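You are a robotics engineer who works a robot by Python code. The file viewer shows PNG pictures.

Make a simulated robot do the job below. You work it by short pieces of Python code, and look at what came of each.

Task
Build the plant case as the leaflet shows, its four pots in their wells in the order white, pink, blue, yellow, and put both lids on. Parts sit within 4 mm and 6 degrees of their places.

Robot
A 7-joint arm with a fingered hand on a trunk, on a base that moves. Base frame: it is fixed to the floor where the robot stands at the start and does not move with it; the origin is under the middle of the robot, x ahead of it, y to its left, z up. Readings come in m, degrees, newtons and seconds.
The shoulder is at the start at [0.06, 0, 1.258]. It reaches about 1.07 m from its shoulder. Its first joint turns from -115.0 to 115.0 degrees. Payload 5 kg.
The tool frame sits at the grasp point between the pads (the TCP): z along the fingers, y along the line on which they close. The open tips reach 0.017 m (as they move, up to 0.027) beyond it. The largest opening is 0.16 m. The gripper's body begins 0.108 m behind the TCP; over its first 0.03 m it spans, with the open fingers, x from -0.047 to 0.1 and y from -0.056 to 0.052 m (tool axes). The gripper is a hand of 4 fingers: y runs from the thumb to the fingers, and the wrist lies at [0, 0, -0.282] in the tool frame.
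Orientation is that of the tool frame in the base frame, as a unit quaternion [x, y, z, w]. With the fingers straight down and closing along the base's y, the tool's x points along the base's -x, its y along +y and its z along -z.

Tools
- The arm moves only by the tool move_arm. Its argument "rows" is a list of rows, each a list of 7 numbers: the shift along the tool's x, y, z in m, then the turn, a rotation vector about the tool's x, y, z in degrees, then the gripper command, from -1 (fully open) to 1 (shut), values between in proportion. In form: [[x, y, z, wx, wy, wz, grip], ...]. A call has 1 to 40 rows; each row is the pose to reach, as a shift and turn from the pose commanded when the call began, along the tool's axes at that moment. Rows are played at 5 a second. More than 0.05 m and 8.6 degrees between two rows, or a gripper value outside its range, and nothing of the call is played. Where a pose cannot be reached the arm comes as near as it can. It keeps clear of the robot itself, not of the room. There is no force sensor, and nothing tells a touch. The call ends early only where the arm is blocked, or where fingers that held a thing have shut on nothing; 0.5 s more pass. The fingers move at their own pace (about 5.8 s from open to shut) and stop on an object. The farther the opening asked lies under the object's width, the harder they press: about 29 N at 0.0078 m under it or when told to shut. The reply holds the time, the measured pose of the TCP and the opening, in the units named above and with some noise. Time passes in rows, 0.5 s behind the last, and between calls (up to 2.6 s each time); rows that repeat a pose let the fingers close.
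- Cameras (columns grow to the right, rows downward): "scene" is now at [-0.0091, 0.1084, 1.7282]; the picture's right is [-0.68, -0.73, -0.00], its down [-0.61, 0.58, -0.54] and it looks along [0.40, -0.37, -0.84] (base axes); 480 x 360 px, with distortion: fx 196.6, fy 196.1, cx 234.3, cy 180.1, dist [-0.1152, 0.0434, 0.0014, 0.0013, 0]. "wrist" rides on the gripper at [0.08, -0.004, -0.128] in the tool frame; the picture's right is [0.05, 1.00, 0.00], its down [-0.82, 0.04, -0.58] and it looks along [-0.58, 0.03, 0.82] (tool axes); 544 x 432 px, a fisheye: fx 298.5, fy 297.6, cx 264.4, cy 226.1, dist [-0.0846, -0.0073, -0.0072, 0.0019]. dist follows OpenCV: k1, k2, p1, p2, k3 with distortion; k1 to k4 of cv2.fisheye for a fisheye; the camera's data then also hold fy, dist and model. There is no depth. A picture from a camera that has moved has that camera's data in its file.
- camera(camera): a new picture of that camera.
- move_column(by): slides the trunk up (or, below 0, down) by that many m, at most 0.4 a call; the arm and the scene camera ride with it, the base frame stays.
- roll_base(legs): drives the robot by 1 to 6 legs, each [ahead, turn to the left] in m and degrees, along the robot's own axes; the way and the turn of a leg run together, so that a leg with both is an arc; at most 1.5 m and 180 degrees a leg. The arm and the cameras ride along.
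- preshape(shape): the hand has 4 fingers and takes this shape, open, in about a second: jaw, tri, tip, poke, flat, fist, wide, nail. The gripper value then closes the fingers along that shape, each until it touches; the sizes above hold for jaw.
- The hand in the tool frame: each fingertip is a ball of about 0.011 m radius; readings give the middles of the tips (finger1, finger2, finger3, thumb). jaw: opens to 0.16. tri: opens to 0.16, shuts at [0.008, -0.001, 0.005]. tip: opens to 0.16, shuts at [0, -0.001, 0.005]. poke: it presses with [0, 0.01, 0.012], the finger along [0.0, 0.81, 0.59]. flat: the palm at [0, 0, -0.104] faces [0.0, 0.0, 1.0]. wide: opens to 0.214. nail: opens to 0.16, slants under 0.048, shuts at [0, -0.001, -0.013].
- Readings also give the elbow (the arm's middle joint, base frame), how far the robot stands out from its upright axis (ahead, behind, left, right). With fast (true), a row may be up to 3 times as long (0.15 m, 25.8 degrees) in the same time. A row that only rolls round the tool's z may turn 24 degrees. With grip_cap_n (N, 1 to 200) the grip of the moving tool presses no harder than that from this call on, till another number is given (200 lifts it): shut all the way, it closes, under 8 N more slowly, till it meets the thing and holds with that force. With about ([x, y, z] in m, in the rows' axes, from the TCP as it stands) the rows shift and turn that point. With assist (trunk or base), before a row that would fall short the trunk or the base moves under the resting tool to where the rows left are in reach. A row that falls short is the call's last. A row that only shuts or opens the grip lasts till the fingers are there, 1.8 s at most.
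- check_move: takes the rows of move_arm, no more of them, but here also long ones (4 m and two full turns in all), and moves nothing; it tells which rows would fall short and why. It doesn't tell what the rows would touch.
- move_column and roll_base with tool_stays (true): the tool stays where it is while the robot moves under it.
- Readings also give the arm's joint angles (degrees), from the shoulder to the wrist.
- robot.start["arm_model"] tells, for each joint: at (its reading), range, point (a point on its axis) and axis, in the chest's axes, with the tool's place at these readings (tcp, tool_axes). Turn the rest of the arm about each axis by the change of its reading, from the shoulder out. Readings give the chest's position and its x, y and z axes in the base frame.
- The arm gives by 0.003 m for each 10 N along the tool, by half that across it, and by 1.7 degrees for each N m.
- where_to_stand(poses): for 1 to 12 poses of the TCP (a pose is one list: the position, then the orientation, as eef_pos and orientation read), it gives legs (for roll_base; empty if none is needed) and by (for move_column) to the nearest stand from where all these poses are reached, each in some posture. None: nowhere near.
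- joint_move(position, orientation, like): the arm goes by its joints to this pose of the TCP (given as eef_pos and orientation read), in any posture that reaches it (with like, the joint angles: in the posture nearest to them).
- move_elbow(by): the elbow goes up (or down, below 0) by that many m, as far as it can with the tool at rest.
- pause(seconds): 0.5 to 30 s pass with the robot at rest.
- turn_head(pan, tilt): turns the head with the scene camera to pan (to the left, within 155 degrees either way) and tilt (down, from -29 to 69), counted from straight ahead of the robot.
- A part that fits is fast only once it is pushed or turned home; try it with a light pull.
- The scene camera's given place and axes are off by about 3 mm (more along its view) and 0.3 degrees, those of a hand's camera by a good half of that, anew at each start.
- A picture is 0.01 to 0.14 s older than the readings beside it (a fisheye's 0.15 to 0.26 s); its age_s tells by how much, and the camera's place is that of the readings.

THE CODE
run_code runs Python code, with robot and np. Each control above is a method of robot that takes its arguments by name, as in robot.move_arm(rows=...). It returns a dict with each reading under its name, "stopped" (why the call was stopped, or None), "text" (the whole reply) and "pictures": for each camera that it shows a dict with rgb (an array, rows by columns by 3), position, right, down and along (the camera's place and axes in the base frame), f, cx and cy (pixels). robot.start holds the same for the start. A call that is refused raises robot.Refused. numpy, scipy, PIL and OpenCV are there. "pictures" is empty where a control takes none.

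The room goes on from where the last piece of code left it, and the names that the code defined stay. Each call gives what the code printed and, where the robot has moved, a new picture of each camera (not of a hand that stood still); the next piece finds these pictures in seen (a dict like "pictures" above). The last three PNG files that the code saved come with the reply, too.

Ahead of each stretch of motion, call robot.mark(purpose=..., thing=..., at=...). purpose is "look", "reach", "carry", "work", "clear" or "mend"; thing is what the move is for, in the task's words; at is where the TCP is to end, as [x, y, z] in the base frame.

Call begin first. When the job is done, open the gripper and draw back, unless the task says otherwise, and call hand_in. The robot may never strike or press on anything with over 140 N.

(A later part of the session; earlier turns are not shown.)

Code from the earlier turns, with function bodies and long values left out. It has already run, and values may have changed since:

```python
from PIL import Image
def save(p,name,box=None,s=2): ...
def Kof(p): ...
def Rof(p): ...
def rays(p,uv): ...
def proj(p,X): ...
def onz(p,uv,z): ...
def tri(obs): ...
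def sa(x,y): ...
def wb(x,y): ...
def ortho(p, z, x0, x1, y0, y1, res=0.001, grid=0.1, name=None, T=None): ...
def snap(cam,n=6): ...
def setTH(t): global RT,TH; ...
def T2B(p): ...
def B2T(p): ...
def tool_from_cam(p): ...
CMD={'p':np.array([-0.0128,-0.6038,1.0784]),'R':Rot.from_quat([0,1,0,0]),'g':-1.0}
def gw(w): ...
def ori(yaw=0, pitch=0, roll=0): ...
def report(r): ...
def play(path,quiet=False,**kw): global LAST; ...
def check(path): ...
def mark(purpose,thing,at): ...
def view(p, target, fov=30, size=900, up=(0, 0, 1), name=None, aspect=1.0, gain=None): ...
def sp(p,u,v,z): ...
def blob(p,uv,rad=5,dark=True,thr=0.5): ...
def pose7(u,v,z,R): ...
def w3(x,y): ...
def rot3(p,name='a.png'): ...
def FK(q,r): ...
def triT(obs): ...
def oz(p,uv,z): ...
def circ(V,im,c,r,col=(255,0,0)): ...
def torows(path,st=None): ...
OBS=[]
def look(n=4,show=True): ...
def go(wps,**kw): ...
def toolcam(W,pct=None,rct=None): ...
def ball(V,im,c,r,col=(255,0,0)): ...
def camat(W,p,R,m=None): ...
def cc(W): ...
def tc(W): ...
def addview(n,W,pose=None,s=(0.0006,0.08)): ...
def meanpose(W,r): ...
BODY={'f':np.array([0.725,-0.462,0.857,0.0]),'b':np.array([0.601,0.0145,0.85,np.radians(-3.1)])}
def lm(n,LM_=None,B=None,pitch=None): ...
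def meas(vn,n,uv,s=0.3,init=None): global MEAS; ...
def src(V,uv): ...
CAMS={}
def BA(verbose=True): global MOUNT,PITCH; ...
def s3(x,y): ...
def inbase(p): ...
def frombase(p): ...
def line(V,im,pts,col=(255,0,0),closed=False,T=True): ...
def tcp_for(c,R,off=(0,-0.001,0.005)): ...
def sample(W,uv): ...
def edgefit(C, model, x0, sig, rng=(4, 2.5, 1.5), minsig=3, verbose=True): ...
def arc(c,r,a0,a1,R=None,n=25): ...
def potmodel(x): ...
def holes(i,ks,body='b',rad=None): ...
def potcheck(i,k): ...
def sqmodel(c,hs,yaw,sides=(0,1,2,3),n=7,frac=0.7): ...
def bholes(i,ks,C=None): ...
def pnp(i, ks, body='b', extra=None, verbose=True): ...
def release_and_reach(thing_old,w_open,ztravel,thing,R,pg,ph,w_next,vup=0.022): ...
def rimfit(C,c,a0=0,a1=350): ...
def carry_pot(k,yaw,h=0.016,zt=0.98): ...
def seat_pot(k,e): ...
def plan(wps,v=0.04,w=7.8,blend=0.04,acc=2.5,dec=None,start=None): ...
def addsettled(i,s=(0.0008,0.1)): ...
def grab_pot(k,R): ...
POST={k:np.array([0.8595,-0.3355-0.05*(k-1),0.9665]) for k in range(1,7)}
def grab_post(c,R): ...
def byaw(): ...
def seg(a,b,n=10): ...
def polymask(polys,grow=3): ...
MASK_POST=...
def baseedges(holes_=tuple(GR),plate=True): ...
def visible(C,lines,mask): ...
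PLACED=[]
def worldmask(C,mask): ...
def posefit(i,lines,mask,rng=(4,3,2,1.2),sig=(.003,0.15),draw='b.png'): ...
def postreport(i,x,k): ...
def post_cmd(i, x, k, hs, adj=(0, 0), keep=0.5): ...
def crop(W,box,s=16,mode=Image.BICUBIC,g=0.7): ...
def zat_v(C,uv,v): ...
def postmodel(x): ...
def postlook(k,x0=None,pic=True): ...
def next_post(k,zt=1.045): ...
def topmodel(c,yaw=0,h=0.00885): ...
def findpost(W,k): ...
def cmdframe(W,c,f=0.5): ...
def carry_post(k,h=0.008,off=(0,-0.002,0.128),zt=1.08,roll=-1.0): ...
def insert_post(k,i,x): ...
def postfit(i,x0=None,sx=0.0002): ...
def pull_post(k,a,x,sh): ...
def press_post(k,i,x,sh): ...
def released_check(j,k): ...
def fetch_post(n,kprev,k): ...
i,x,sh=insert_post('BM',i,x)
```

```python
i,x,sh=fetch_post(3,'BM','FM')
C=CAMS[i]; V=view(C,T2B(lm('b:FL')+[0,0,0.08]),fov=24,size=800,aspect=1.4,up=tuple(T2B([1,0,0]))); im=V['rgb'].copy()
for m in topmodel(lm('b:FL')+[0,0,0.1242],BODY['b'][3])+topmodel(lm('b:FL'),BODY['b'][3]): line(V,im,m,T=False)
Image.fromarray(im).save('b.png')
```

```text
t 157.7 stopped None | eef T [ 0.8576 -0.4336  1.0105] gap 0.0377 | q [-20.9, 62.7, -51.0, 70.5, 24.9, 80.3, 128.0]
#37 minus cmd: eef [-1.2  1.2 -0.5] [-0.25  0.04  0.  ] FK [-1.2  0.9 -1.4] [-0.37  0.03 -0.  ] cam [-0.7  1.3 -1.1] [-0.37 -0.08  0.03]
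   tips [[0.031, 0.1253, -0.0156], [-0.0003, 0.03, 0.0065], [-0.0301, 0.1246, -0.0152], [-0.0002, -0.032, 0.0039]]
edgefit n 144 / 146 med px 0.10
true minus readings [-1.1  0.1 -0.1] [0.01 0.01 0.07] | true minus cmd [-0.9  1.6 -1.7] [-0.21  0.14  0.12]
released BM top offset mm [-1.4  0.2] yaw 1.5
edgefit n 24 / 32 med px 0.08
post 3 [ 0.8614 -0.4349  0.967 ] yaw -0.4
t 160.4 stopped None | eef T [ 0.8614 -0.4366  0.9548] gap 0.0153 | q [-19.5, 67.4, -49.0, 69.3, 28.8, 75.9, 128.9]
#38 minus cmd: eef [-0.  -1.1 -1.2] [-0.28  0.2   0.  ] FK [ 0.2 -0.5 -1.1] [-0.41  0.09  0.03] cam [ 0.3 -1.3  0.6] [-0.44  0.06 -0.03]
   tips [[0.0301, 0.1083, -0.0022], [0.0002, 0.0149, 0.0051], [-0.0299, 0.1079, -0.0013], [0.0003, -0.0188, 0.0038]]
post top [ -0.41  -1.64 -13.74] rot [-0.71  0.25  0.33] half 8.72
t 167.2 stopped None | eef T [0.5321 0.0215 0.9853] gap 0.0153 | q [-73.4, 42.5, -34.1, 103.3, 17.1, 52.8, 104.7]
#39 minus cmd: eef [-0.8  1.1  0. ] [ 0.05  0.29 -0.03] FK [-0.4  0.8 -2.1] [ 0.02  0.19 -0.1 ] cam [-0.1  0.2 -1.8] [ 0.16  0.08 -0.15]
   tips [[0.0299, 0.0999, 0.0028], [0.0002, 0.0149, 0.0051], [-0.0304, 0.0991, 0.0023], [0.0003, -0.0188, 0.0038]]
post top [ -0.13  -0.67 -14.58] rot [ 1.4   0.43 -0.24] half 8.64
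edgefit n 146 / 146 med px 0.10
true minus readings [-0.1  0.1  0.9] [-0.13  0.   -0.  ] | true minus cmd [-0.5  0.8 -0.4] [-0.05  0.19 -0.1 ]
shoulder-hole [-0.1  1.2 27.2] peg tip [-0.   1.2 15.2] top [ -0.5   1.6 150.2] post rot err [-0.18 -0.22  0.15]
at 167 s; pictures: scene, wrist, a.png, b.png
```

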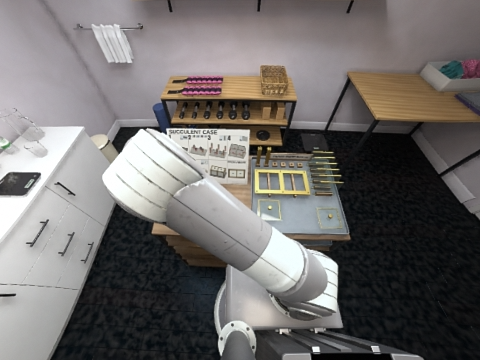

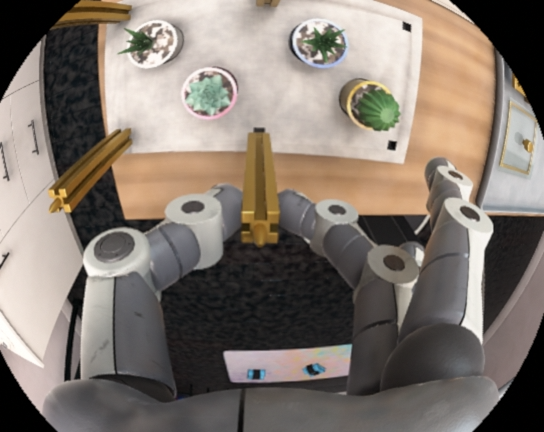

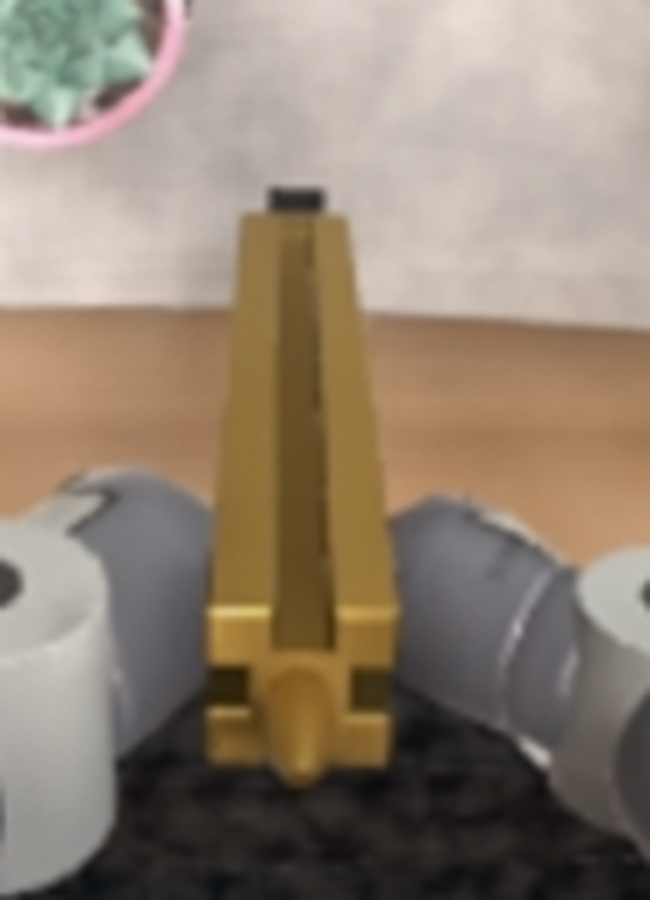

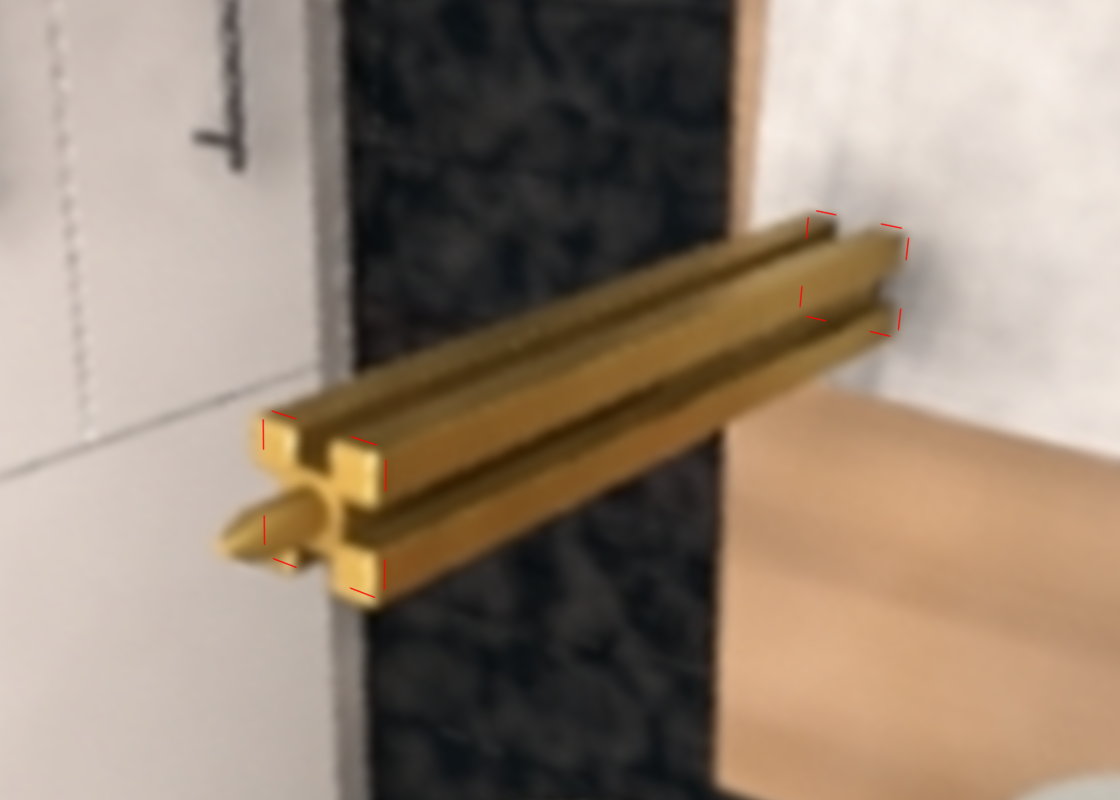

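```python
XG=[-0.0001]
def postfit(i,x0=None,sx=0.0002,zg=None):
    Ct=tc(OBS[i]); x0=np.array(x0 if x0 is not None else [0,-0.0002,-0.012,0.025,0,0,0.00885]); x0[6]=0.0089; x0[0]=XG[0]; sz=.004
    if zg is not None: x0[0]=0; x0[2]=zg; sx=0.0012; sz=0.0004
    x=edgefit(Ct,postmodel,x0,[sx,.002,sz,.03,.03,.03,.0002],rng=(4,3,2,1.2),verbose=False)
    if zg is not None: XG[0]=x[0]
    print('post top',np.round(x[:3]*1000,2),'rot',np.round(np.degrees(x[3:6]),2),'half',round(x[6]*1000,2)); return x
def zgrip(j): return meanpose(OBS[j],OBS[j]['r'])[0][2]-0.9673
x=postfit(i,x,zg=zgrip(38)); sh=postreport(i,x,'FM')
i,x,sh=insert_post('FM',i,x)
```

```text
post top [ -2.11  -0.61 -11.87] rot [ 1.4   0.9  -0.45] half 8.81
shoulder-hole [-1.   1.2 24.5] peg tip [-0.9  1.1 12.5] top [ -2.5   1.6 147.5] post rot err [-0.2  -0.69  0.36]
t 169.4 stopped None | eef T [0.5351 0.0197 0.9683] gap 0.0149 | q [-72.1, 44.2, -33.1, 102.9, 18.6, 51.8, 104.2]
#40 minus cmd: eef [ 0.1  0.8 -2.4] [-0.22  0.04 -0.15] FK [ 0.1  0.5 -3.2] [-0.25 -0.04 -0.22] cam [-0.6  0.9 -1.8] [-0.19  0.03 -0.27]
   tips [[0.0299, 0.0999, 0.0028], [0.0002, 0.0149, 0.0051], [-0.0292, 0.0961, 0.0046], [0.0003, -0.0188, 0.0038]]
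post top [ -2.1   -0.28 -11.66] rot [ 1.84  0.71 -0.12] half 8.87
edgefit n 142 / 144 med px 0.10
true minus readings [ 0.2 -0.1  0.1] [-0.04 -0.03  0.02] | true minus cmd [ 0.   0.6 -2.4] [-0.26 -0.03 -0.19]
shoulder-hole [0.3 0.1 7.8] peg tip [ 0.3  0.1 -4.2] top [  0.1  -0.4 130.8] post rot err [ 0.24 -0.06 -0.42]
t 171.1 stopped None | eef T [0.5334 0.0187 0.9609] gap 0.0156 | q [-71.8, 45.2, -32.5, 102.7, 19.6, 50.8, 104.2]
#41 minus cmd: eef [-1.3 -0.5  6.7] [-0.07 -0.17 -0.15] FK [-0.2  0.1  6. ] [-0.1  -0.12 -0.22] cam [-2.1  1.7  6.2] [ 0.04 -0.03 -0.31]
   tips [[0.0299, 0.0999, 0.0028], [-0.0006, 0.0154, 0.005], [-0.0297, 0.0954, 0.004], [0.0006, -0.0178, 0.0026]]
post top [ -2.06   0.1  -12.12] rot [ 1.78  0.77 -0.24] half 8.99
edgefit n 119 / 122 med px 0.10
true minus readings [ 0.4  0.8 -0.5] [-0.14 -0.    0.02] | true minus cmd [-0.8  1.2  5.8] [-0.18 -0.11 -0.21]
shoulder-hole [-0.5  0.7 -0. ] peg tip [ -0.4   0.7 -12. ] top [ -0.9   0.1 122.9] post rot err [ 0.26 -0.19 -0.32]
t 172.6 stopped None | eef T [0.5347 0.0208 0.9639] gap 0.0146 | q [-72.1, 44.6, -32.8, 102.9, 19.0, 51.4, 104.4]
#42 minus cmd: eef [-0.1  1.6 -3.6] [-0.33  0.02 -0.26] FK [-1.6  0.5 -3.5] [-0.26  0.03 -0.28] cam [-1.8  0.9 -3. ] [-0.23 -0.   -0.29]
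   tips [[0.0306, 0.0958, 0.0036], [-0.0003, 0.0165, 0.0053], [-0.0299, 0.0961, 0.0035], [-0.0001, -0.0199, 0.0038]]
post top [-2.05 -0.17 -9.08] rot [ 1.81  1.24 -0.49] half 8.97
edgefit n 138 / 141 med px 0.10
true minus readings [-0.2  0.1 -0.5] [-0.04 -0.01  0.06] | true minus cmd [-1.4  1.1 -3.8] [-0.31  0.01 -0.21]
shoulder-hole [-0.3  0.5  0.6] peg tip [ -0.2   0.5 -11.4] top [ -1.5   0.2 123.6] post rot err [ 0.14 -0.54 -0.07]
hand rose 3.7
at 173 s; pictures: scene, wrist, a.png
```

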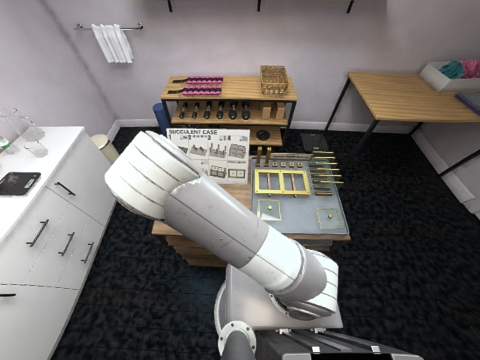

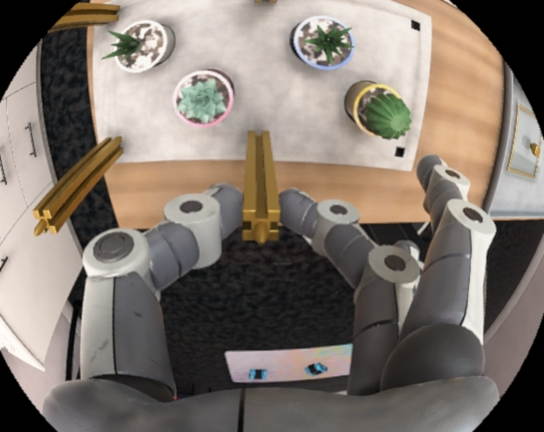

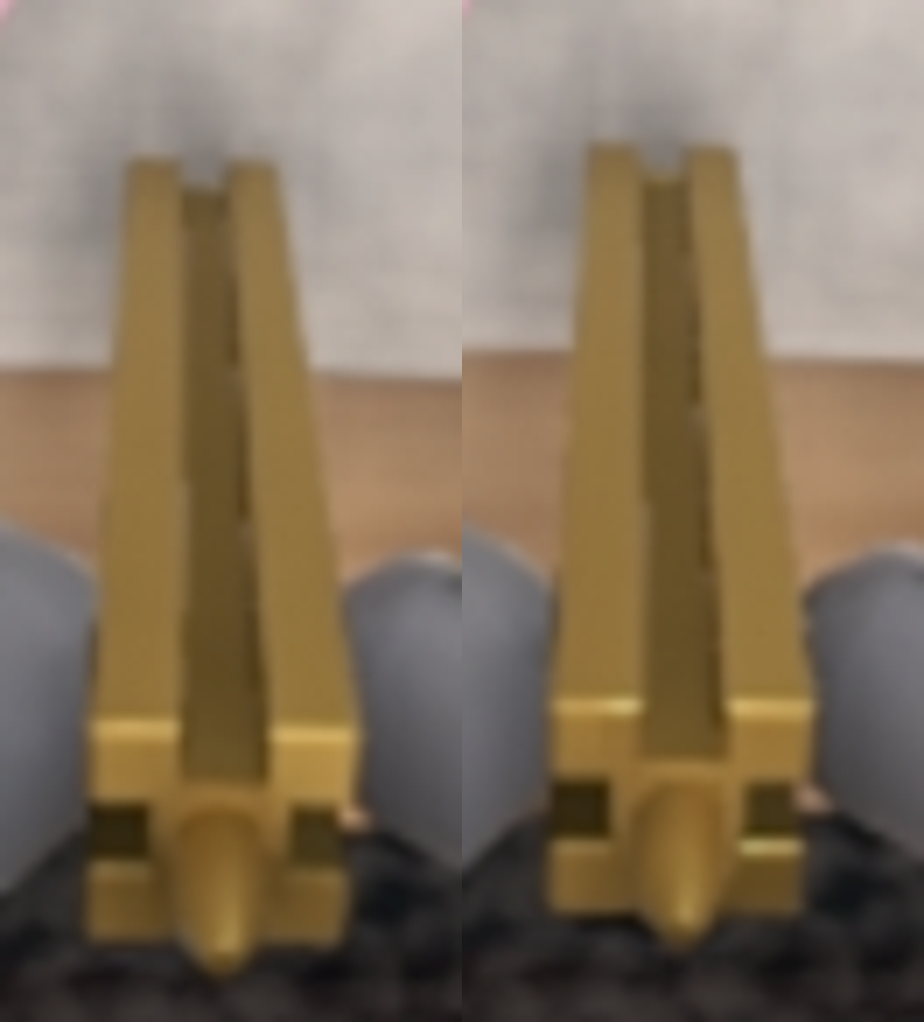

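```python
def fetch_post(n,kprev,k):
    PLACED.append(kprev)
    Wr,W=next_post(n); released_check(len(OBS)-2,kprev); c=findpost(W,n)
    assert np.abs(c-POST[n]).max()<0.004
    return take_post(W,c,k)
def take_post(W,c,k):
    c=cmdframe(W,c,0.2); c[0]=(c[0]+0.8598)/2
    W=grab_post(c,CMD['R']); j=len(OBS)-1; x=postfit(j,zg=zgrip(j))
    assert 0.012<LAST['finger_gap']<0.02 and abs(x[0])<0.003
    i,x,sh=carry_post(k,off=(0,-0.0042,0.128),roll=-1.5)
    x=postfit(i,x,zg=zgrip(j)-0.0005); return i,x,postreport(i,x,k)
i,x,sh=fetch_post(2,'FM','BR')
```

```text
t 179.2 stopped None | eef T [ 0.8584 -0.3846  1.0091] gap 0.0371 | q [-25.4, 62.7, -51.6, 70.9, 25.3, 80.5, 132.0]
#44 minus cmd: eef [-0.4  0.2 -1.9] [-0.32 -0.06 -0.25] FK [-1.9 -0.9 -0.6] [-0.37  0.01 -0.3 ] cam [-0.4 -0.6 -0.4] [-0.37 -0.06 -0.32]
   tips [[0.0296, 0.1227, -0.0151], [-0.0001, 0.0298, 0.0068], [-0.0294, 0.1254, -0.0148], [0.0, -0.0324, 0.004]]
edgefit n 139 / 141 med px 0.10
true minus readings [-0.2  0.8 -0.1] [-0.13  0.01  0.04] | true minus cmd [-0.6  1.5 -2.1] [-0.33 -0.07 -0.2 ]
released FM top offset mm [-1.   0.8] yaw 0.6
edgefit n 29 / 32 med px 0.21
post 2 [ 0.8599 -0.3863  0.967 ] yaw 0.0
t 182.1 stopped None | eef T [ 0.8585 -0.3853  0.9558] gap 0.0136 | q [-24.4, 67.0, -49.5, 70.7, 29.5, 75.6, 132.7]
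#45 minus cmd: eef [-0.9  0.8 -0.2] [-0.32 -0.06 -0.25] FK [-1.5  0.4 -0.7] [-0.31  0.05 -0.2 ] cam [ 0.2 -0.5  0.6] [-0.3  -0.04 -0.28]
   tips [[0.0298, 0.1119, -0.0051], [-0.0001, 0.0156, 0.0061], [-0.0298, 0.1124, -0.0054], [-0.0003, -0.0194, 0.0034]]
post top [ -0.96  -2.01 -11.52] rot [-0.09  0.33 -0.61] half 8.84
t 188.7 stopped None | eef T [ 0.66   -0.1204  0.9828] gap 0.0133 | q [-52.7, 43.0, -33.2, 101.7, 15.9, 52.8, 86.0]
#46 minus cmd: eef [-0.1  1.6 -2.5] [-0.03  0.04 -0.03] FK [-1.8  1.2 -2.8] [0.01 0.08 0.01] cam [-0.2 -0.1 -1.5] [ 0.07 -0.03 -0.03]
   tips [[0.0294, 0.0942, 0.0052], [-0.0001, 0.0156, 0.0061], [-0.0297, 0.0954, 0.005], [-0.0003, -0.0194, 0.0034]]
post top [ -0.91  -1.29 -11.11] rot [1.77 0.28 0.24] half 8.93
edgefit n 81 / 81 med px 0.10
true minus readings [-1.   1.   1.4] [ 0.03 -0.02 -0.  ] | true minus cmd [-1.7  1.8 -0.9] [ 0.05  0.01 -0.02]
shoulder-hole [-1.9  3.2 23.3] peg tip [-1.9  3.3 11.3] top [ -2.6   2.6 146.3] post rot err [ 0.3  -0.29 -0.25]
post top [ -0.25  -1.31 -12.04] rot [1.74 0.13 0.2 ] half 8.88
shoulder-hole [-1.6  3.2 24.2] peg tip [-1.6  3.3 12.2] top [ -1.9   2.6 147.2] post rot err [ 0.29 -0.13 -0.21]
at 189 s; pictures: scene, wrist, a.png
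```

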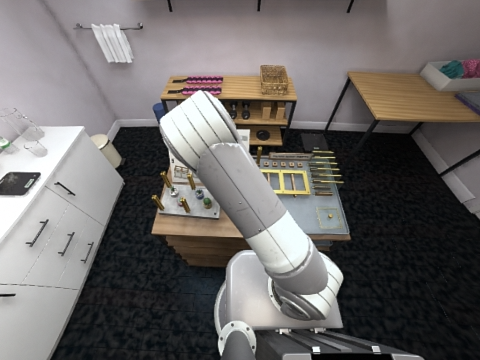

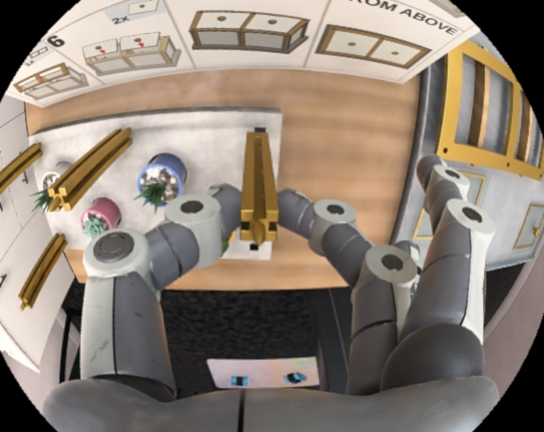

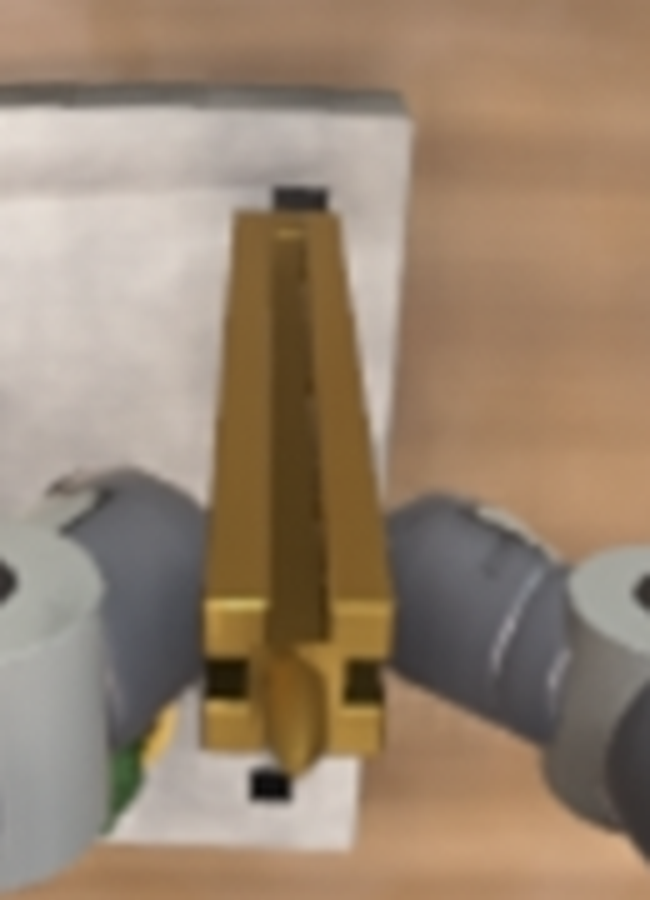

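```python
def insert_post(k,i,x,adj=(-0.0003,0)):
    p1,R1=post_cmd(i,x,k,0.0205,adj=adj,keep=1); p2,_=post_cmd(i,x,k,0.010,adj=adj,keep=1)
    mark('carry','post',p2-[0,0,0.008])
    go([(p1,R1,None,0.002),(p2,R1,None,0.0025)],blend=0,dec=[0.6,0.2],acc=1.5)
    i,x,sh=postlook(k,x)
    assert sh[2]<0.0135 and np.abs(sh[:2]).max()<0.0016,'peg not in'
    return press_post(k,i,x,sh)
i,x,sh=insert_post('BR',i,x,(-0.0003,0.0005))
```

```text
t 190.7 stopped None | eef T [ 0.6606 -0.1231  0.9689] gap 0.0133 | q [-52.2, 44.5, -32.8, 101.3, 16.7, 51.6, 86.0]
#47 minus cmd: eef [-1.1  1.  -2.2] [-0.19 -0.16 -0.24] FK [-0.2  1.  -0.8] [-0.16 -0.26 -0.2 ] cam [-0.9 -0.3 -1.7] [-0.16 -0.13 -0.33]
   tips [[0.0294, 0.0942, 0.0052], [-0.0001, 0.0156, 0.0061], [-0.0297, 0.0954, 0.005], [-0.0003, -0.0194, 0.0034]]
post top [ -0.23  -0.95 -11.81] rot [ 1.93 -0.21 -1.31] half 8.81
edgefit n 96 / 96 med px 0.10
true minus readings [-0.2  0.9  1.3] [ 0.05 -0.02  0.03] | true minus cmd [-0.9  1.4 -0.3] [-0.12 -0.2  -0.23]
shoulder-hole [ 0.2 -0.2 10.3] peg tip [ 0.1 -0.2 -1.7] top [  0.5  -0.2 133.3] post rot err [0.04 0.14 1.3 ]
t 192.8 stopped None | eef T [ 0.6604 -0.1234  0.9614] gap 0.0146 | q [-51.9, 45.4, -32.2, 101.4, 17.7, 50.3, 86.0]
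#48 minus cmd: eef [-0.8  0.6  7.2] [-0.27 -0.4  -0.13] FK [-0.4  0.6  5.7] [-0.1  -0.41 -0.15] cam [-0.5  1.   7.1] [ 0.02 -0.46 -0.17]
   tips [[0.0294, 0.0942, 0.0052], [-0.0001, 0.0156, 0.0061], [-0.0297, 0.0954, 0.005], [-0.0003, -0.0194, 0.0034]]
post top [ -0.25  -0.23 -13.92] rot [ 2.01 -0.09 -2.3 ] half 8.75
edgefit n 96 / 96 med px 0.18
true minus readings [-0.8  1.1 -0.7] [ 0.1  -0.04 -0.03] | true minus cmd [-1.4  1.8  6. ] [-0.02 -0.47 -0.18]
shoulder-hole [-0.1  0.1  1.8] peg tip [ -0.1   0.1 -10.2] top [ -0.6  -0.4 124.8] post rot err [ 0.2  -0.23  2.33]
t 194.3 stopped None | eef T [ 0.6608 -0.1229  0.964 ] gap 0.0129 | q [-52.1, 44.8, -32.5, 101.6, 17.1, 51.0, 86.0]
#49 minus cmd: eef [-0.4  1.  -3.6] [-0.31 -0.17 -0.13] FK [-1.2 -0.  -2.7] [-0.21 -0.15 -0.17] cam [-1.7  1.1 -2.3] [-0.2  -0.12 -0.2 ]
   tips [[0.0302, 0.0958, 0.0034], [-0.0003, 0.0165, 0.0074], [-0.0304, 0.0954, 0.0034], [-0.0001, -0.0197, 0.0039]]
post top [ -0.21  -0.97 -10.26] rot [ 2.21  0.35 -1.11] half 8.85
edgefit n 97 / 97 med px 0.19
true minus readings [-0.6  0.8 -0.8] [-0.04  0.04 -0.02] | true minus cmd [-1.7  1.5 -3.6] [-0.28 -0.11 -0.19]
shoulder-hole [-0.   0.3  2. ] peg tip [  0.1   0.3 -10. ] top [ -0.7  -0.  125. ] post rot err [ 0.13 -0.34  1.14]
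hand rose 3.9
at 194 s; pictures: scene, wrist, a.png
```

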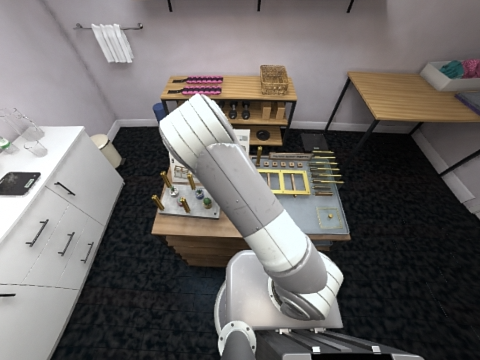

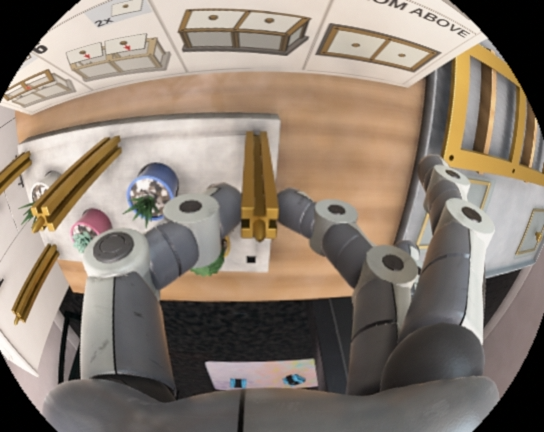

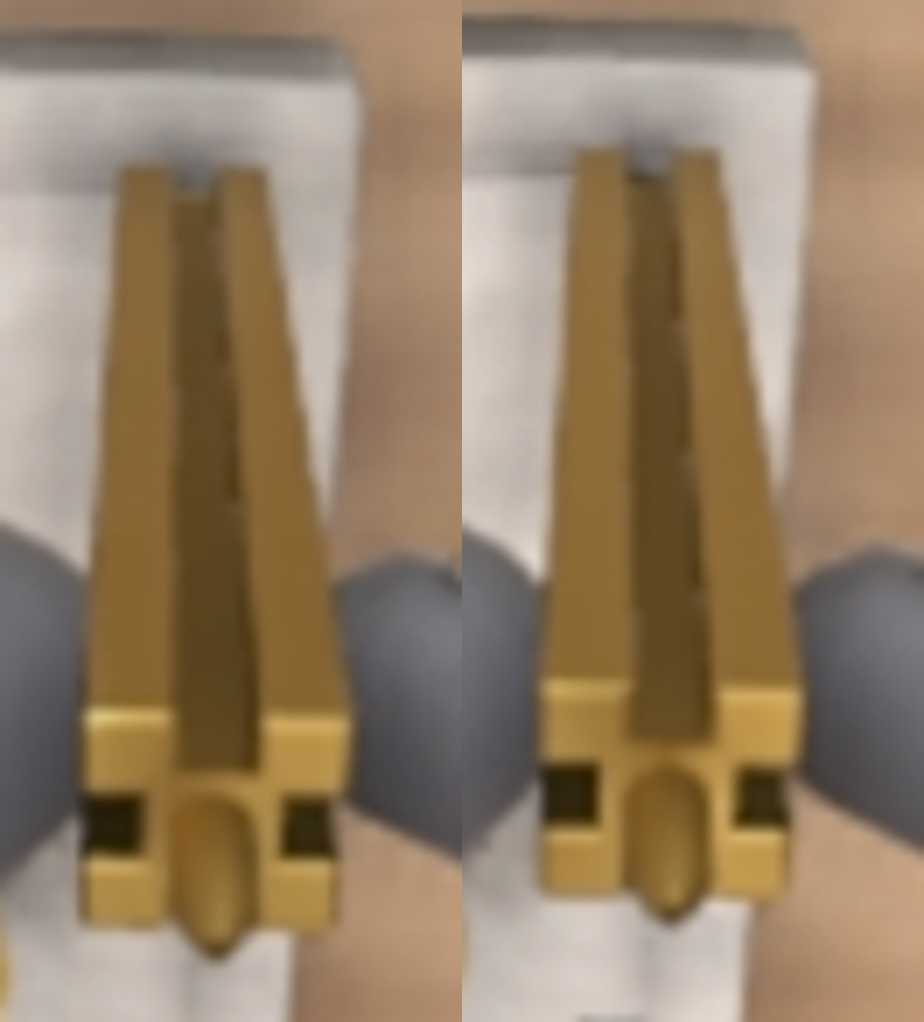

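```python
PLACED.append('BR')
Wr,W=next_post(1); released_check(len(OBS)-2,'BR'); c=findpost(W,1)
C=camat(W,*meanpose(W,W['r'])); V=view(C,T2B([0.84,-0.274,1.0]),fov=70,size=900,aspect=1.2); im=V['rgb'].copy()
line(V,im,[[0.7203,-0.274,0.8252],[0.866,-0.274,1.086]]); Image.fromarray(im).save('b.png')
S5=snap('scene'); save(S5,'c.png',(200,80,320,200),7)
```

```text
t 201.4 stopped None | eef T [ 0.8582 -0.3339  1.0104] gap 0.0382 | q [-29.6, 63.2, -52.1, 70.3, 25.8, 81.1, 135.6]
#51 minus cmd: eef [-0.6  0.9 -0.6] [-0.32 -0.06  0.16] FK [-0.7  0.3 -0.2] [-0.2  -0.05  0.  ] cam [-0.7 -1.5 -0.4] [-0.28 -0.1   0.03]
   tips [[0.0297, 0.1239, -0.0146], [-0.0005, 0.0304, 0.0058], [-0.0296, 0.1229, -0.013], [0.0001, -0.032, 0.0038]]
edgefit n 84 / 87 med px 0.10
true minus readings [-0.6  0.9  0.3] [ 0.02 -0.02 -0.  ] | true minus cmd [-1.6  1.6 -1. ] [-0.21 -0.25 -0.19]
released BR top offset mm [-1.5  0.5] yaw 0.3
edgefit n 32 / 32 med px 0.31
post 1 [ 0.8607 -0.3353  0.967 ] yaw 0.3
at 201 s; pictures: scene, wrist, a.png, b.png, c.png
```

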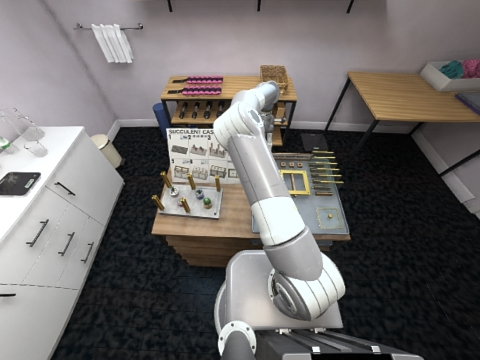

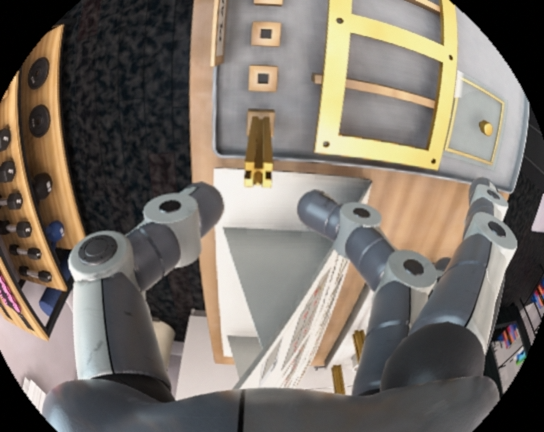

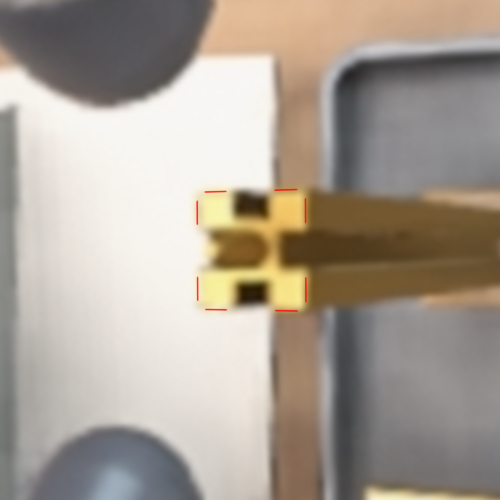

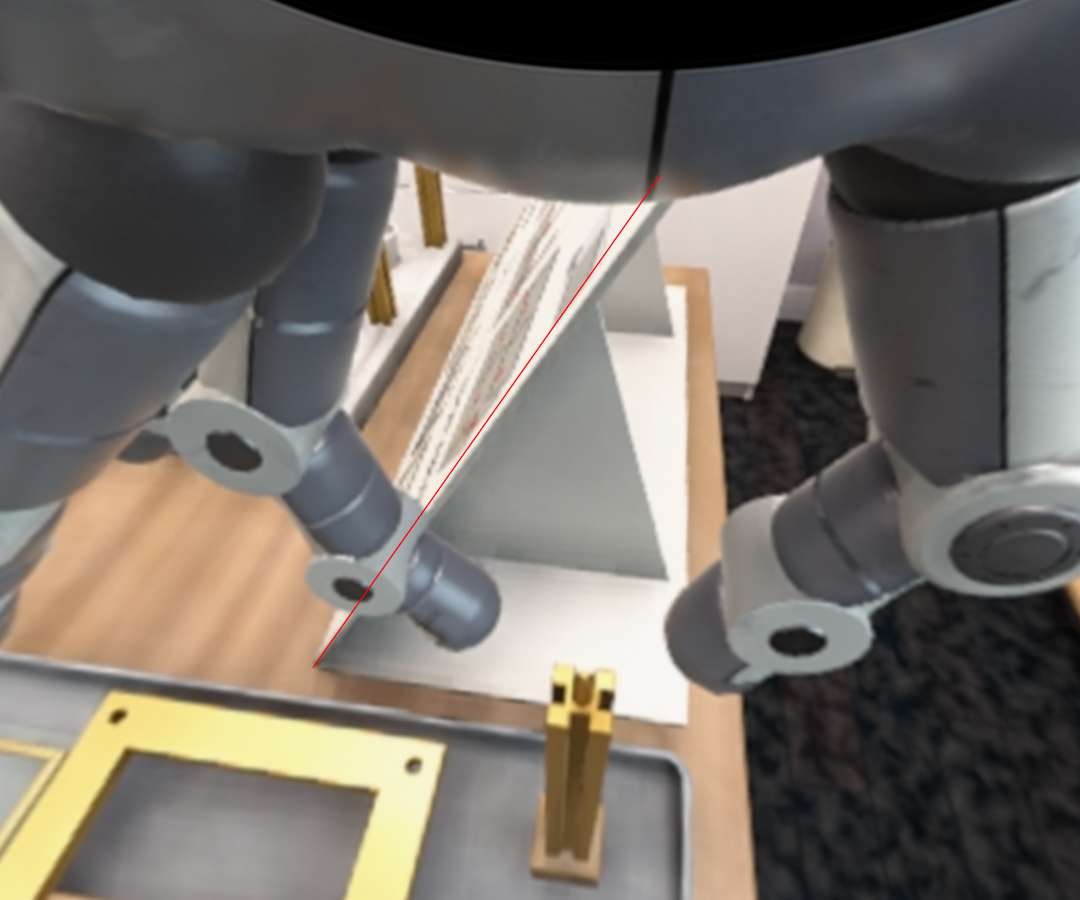

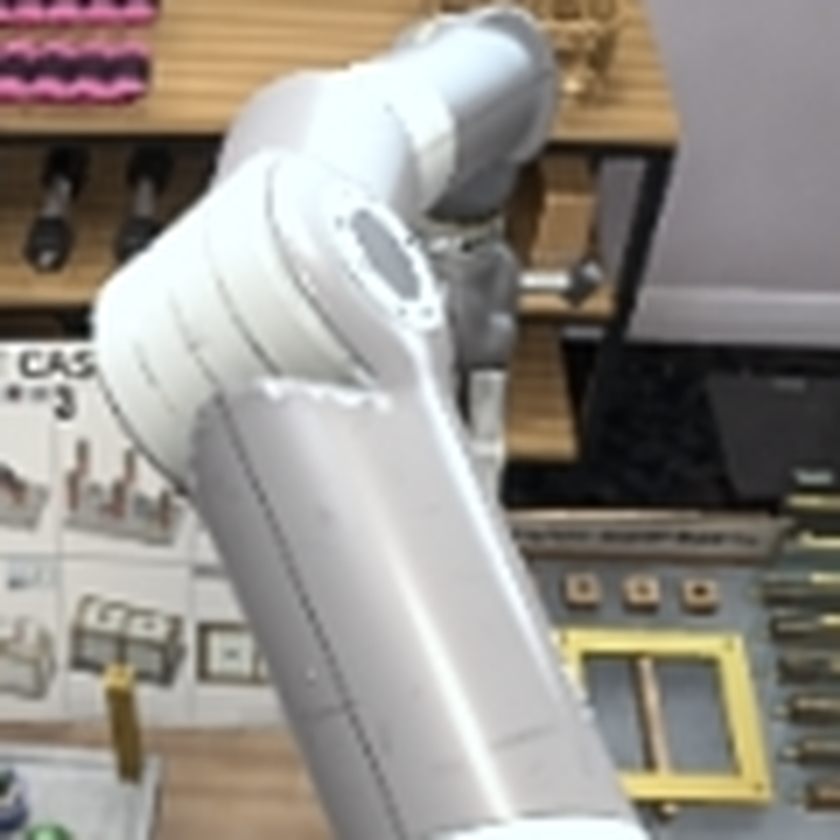

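```python
i,x,sh=take_post(W,c,'FR')
```

```text
t 203.9 stopped None | eef T [ 0.8595 -0.3352  0.9546] gap 0.0146 | q [-28.6, 67.6, -50.0, 70.0, 29.9, 76.2, 136.4]
#52 minus cmd: eef [-0.3  0.1 -1.4] [-0.32 -0.06  0.16] FK [-0.7  0.3 -1.2] [-0.28  0.05  0.13] cam [-1.3 -0.3  0.1] [-0.21 -0.03 -0.04]
   tips [[0.0305, 0.1144, -0.0063], [-0.0002, 0.0169, 0.0045], [-0.0293, 0.1131, -0.0049], [0.0003, -0.018, 0.0028]]
post top [ -0.47   0.27 -12.22] rot [ 0.8   0.2  -0.23] half 8.9
t 210.6 stopped None | eef T [ 0.5264 -0.1156  0.9831] gap 0.0145 | q [-67.9, 32.6, -36.3, 122.3, 20.4, 41.2, 94.3]
#53 minus cmd: eef [ 0.8 -1.  -2.2] [-0.01 -0.07 -0.03] FK [ 0.7 -1.  -1.6] [-0.03 -0.08 -0.08] cam [-0.1 -1.8 -1.7] [ 0.02 -0.02 -0.11]
   tips [[0.0298, 0.0954, 0.0051], [-0.0002, 0.0169, 0.0045], [-0.0302, 0.0951, 0.0036], [0.0003, -0.018, 0.0028]]
post top [ -0.44   0.56 -12.34] rot [ 2.01  0.24 -0.79] half 8.94
edgefit n 66 / 66 med px 0.09
true minus readings [0.  0.9 0.3] [-0.02  0.   -0.04] | true minus cmd [ 0.5 -0.3 -1.5] [-0.03 -0.05 -0.12]
shoulder-hole [ 0.6 -0.4 23.9] peg tip [ 0.7 -0.3 11.9] top [ -0.   -1.4 146.9] post rot err [ 0.47 -0.31  0.68]
post top [  0.24   0.54 -12.72] rot [ 2.01 -0.04 -0.78] half 8.94
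shoulder-hole [ 0.7 -0.3 24.3] peg tip [ 0.7 -0.2 12.3] top [  0.7  -1.4 147.3] post rot err [ 0.49 -0.03  0.67]
at 211 s; pictures: scene, wrist, a.png
```

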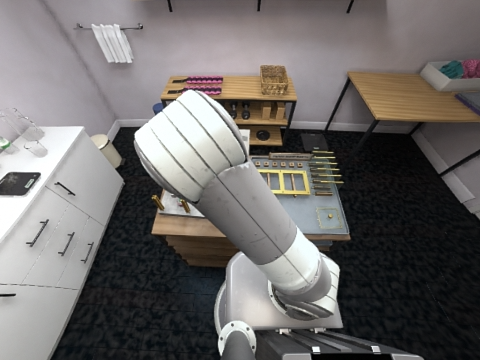

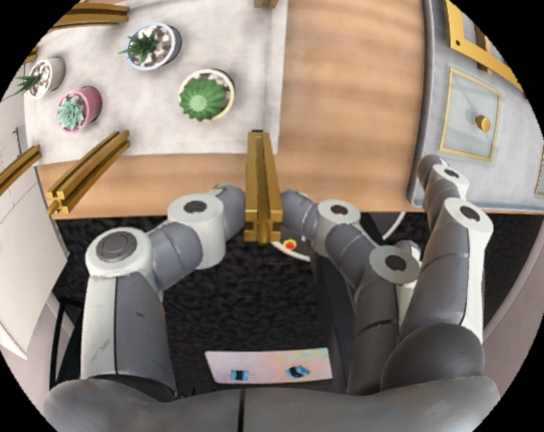

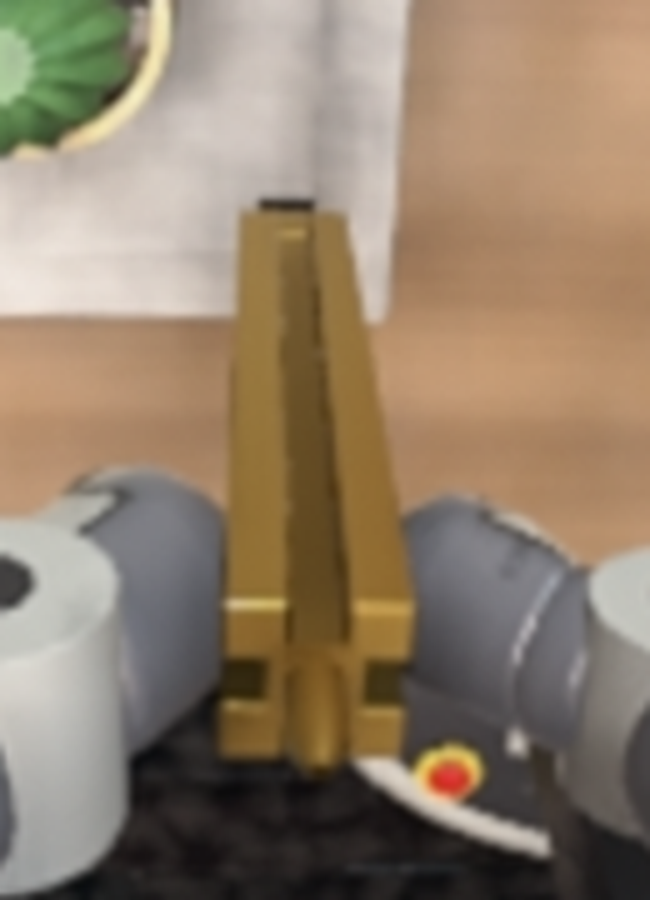

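```python
i,x,sh=insert_post('FR',i,x,(-0.0003,0.0005))
Va=view(CAMS[8],T2B([0.6645,-0.628,0.949]),fov=12,size=600,aspect=1.3,up=tuple(T2B([1,0,0])))
ims=[ortho(CAMS[8],0.9495,0.65,0.68,-0.65,-0.61,0.00005,grid=0.005,T=T2B),ortho(CAMS[16],0.9495,0.85,0.88,-0.65,-0.61,0.00005,grid=0.005,T=T2B)]
ims2=[ortho(CAMS[8],0.829,0.65,0.68,-0.65,-0.61,0.00005,grid=0.005,T=T2B),ortho(CAMS[16],0.9495,0.85,0.88,-0.76,-0.72,0.00005,grid=0.005,T=T2B)]
Image.fromarray(np.vstack([np.hstack([a[:600,:800] for a in ims]),np.hstack([a[:600,:800] for a in ims2])])).save('b.png')
```

```text
t 212.3 stopped None | eef T [ 0.5247 -0.1111  0.9713] gap 0.0145 | q [-67.8, 34.6, -35.4, 121.8, 21.8, 40.1, 95.1]
#54 minus cmd: eef [0.1 1.8 0.3] [-0.11 -0.07  0.17] FK [ 0.4  0.4 -0.8] [-0.14 -0.14  0.03] cam [-1.4  0.6 -0.7] [-0.   -0.11  0.09]
   tips [[0.0298, 0.0954, 0.0051], [-0.0002, 0.0169, 0.0045], [-0.0302, 0.0951, 0.0036], [0.0003, -0.018, 0.0028]]
post top [  0.26   0.32 -12.98] rot [1.17 0.25 0.34] half 8.9
edgefit n 66 / 66 med px 0.11
true minus readings [0.2 1.2 0. ] [-0.03  0.   -0.05] | true minus cmd [-0.1  2.1 -0.4] [-0.11 -0.1   0.04]
shoulder-hole [-0.2  1.1 11.4] peg tip [-0.2  0.9 -0.6] top [ -0.9   3.2 134.4] post rot err [-0.95 -0.32 -0.95]
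t 214.3 stopped None | eef T [ 0.5242 -0.1139  0.9585] gap 0.0168 | q [-66.4, 35.8, -34.0, 122.0, 23.9, 38.2, 94.1]
#55 minus cmd: eef [-0.9  1.2  5.6] [ 0.15 -0.27  0.06] FK [-0.3  2.1  6.8] [ 0.1  -0.28 -0.04] cam [-1.8  1.2  6.6] [ 0.22 -0.28 -0.06]
   tips [[0.0298, 0.0954, 0.0051], [-0.0004, 0.0161, 0.0051], [-0.0302, 0.0951, 0.0036], [-0.0012, -0.0169, 0.0021]]
post top [  0.26   0.88 -15.11] rot [2.06 0.05 0.5 ] half 8.88
edgefit n 68 / 68 med px 0.10
true minus readings [ 0.8  0.5 -0.3] [ 0.01 -0.01  0.  ] | true minus cmd [-0.2  2.   6. ] [ 0.17 -0.29 -0.01]
shoulder-hole [0.1 0.8 1.8] peg tip [  0.2   0.9 -10.2] top [ -0.6   0.3 124.8] post rot err [ 0.23 -0.35 -1.17]
t 215.8 stopped None | eef T [ 0.5243 -0.1138  0.9624] gap 0.0137 | q [-66.9, 35.2, -34.5, 122.0, 23.0, 39.0, 94.3]
#56 minus cmd: eef [-0.8  1.3 -4. ] [-0.09 -0.18  0.17] FK [-0.   0.8 -3.1] [ 0.02 -0.11  0.18] cam [-0.7  0.5 -3.4] [-0.03 -0.07  0.  ]
   tips [[0.03, 0.0956, 0.0037], [0.0002, 0.0169, 0.0056], [-0.0302, 0.0951, 0.0036], [0.0007, -0.0192, 0.0037]]
post top [  0.28   0.25 -11.23] rot [ 2.02  0.23 -0.58] half 8.92
edgefit n 65 / 65 med px 0.10
true minus readings [-0.2  0.9 -0.6] [-0.04 -0.01 -0.08] | true minus cmd [-0.7  1.7 -4.1] [-0.07 -0.13  0.04]
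shoulder-hole [-0.2  0.4  1.3] peg tip [ -0.1   0.4 -10.7] top [ -1.    0.6 124.3] post rot err [-0.05 -0.36 -0.04]
hand rose 3.4
at 216 s; pictures: scene, wrist, a.png, b.png
```

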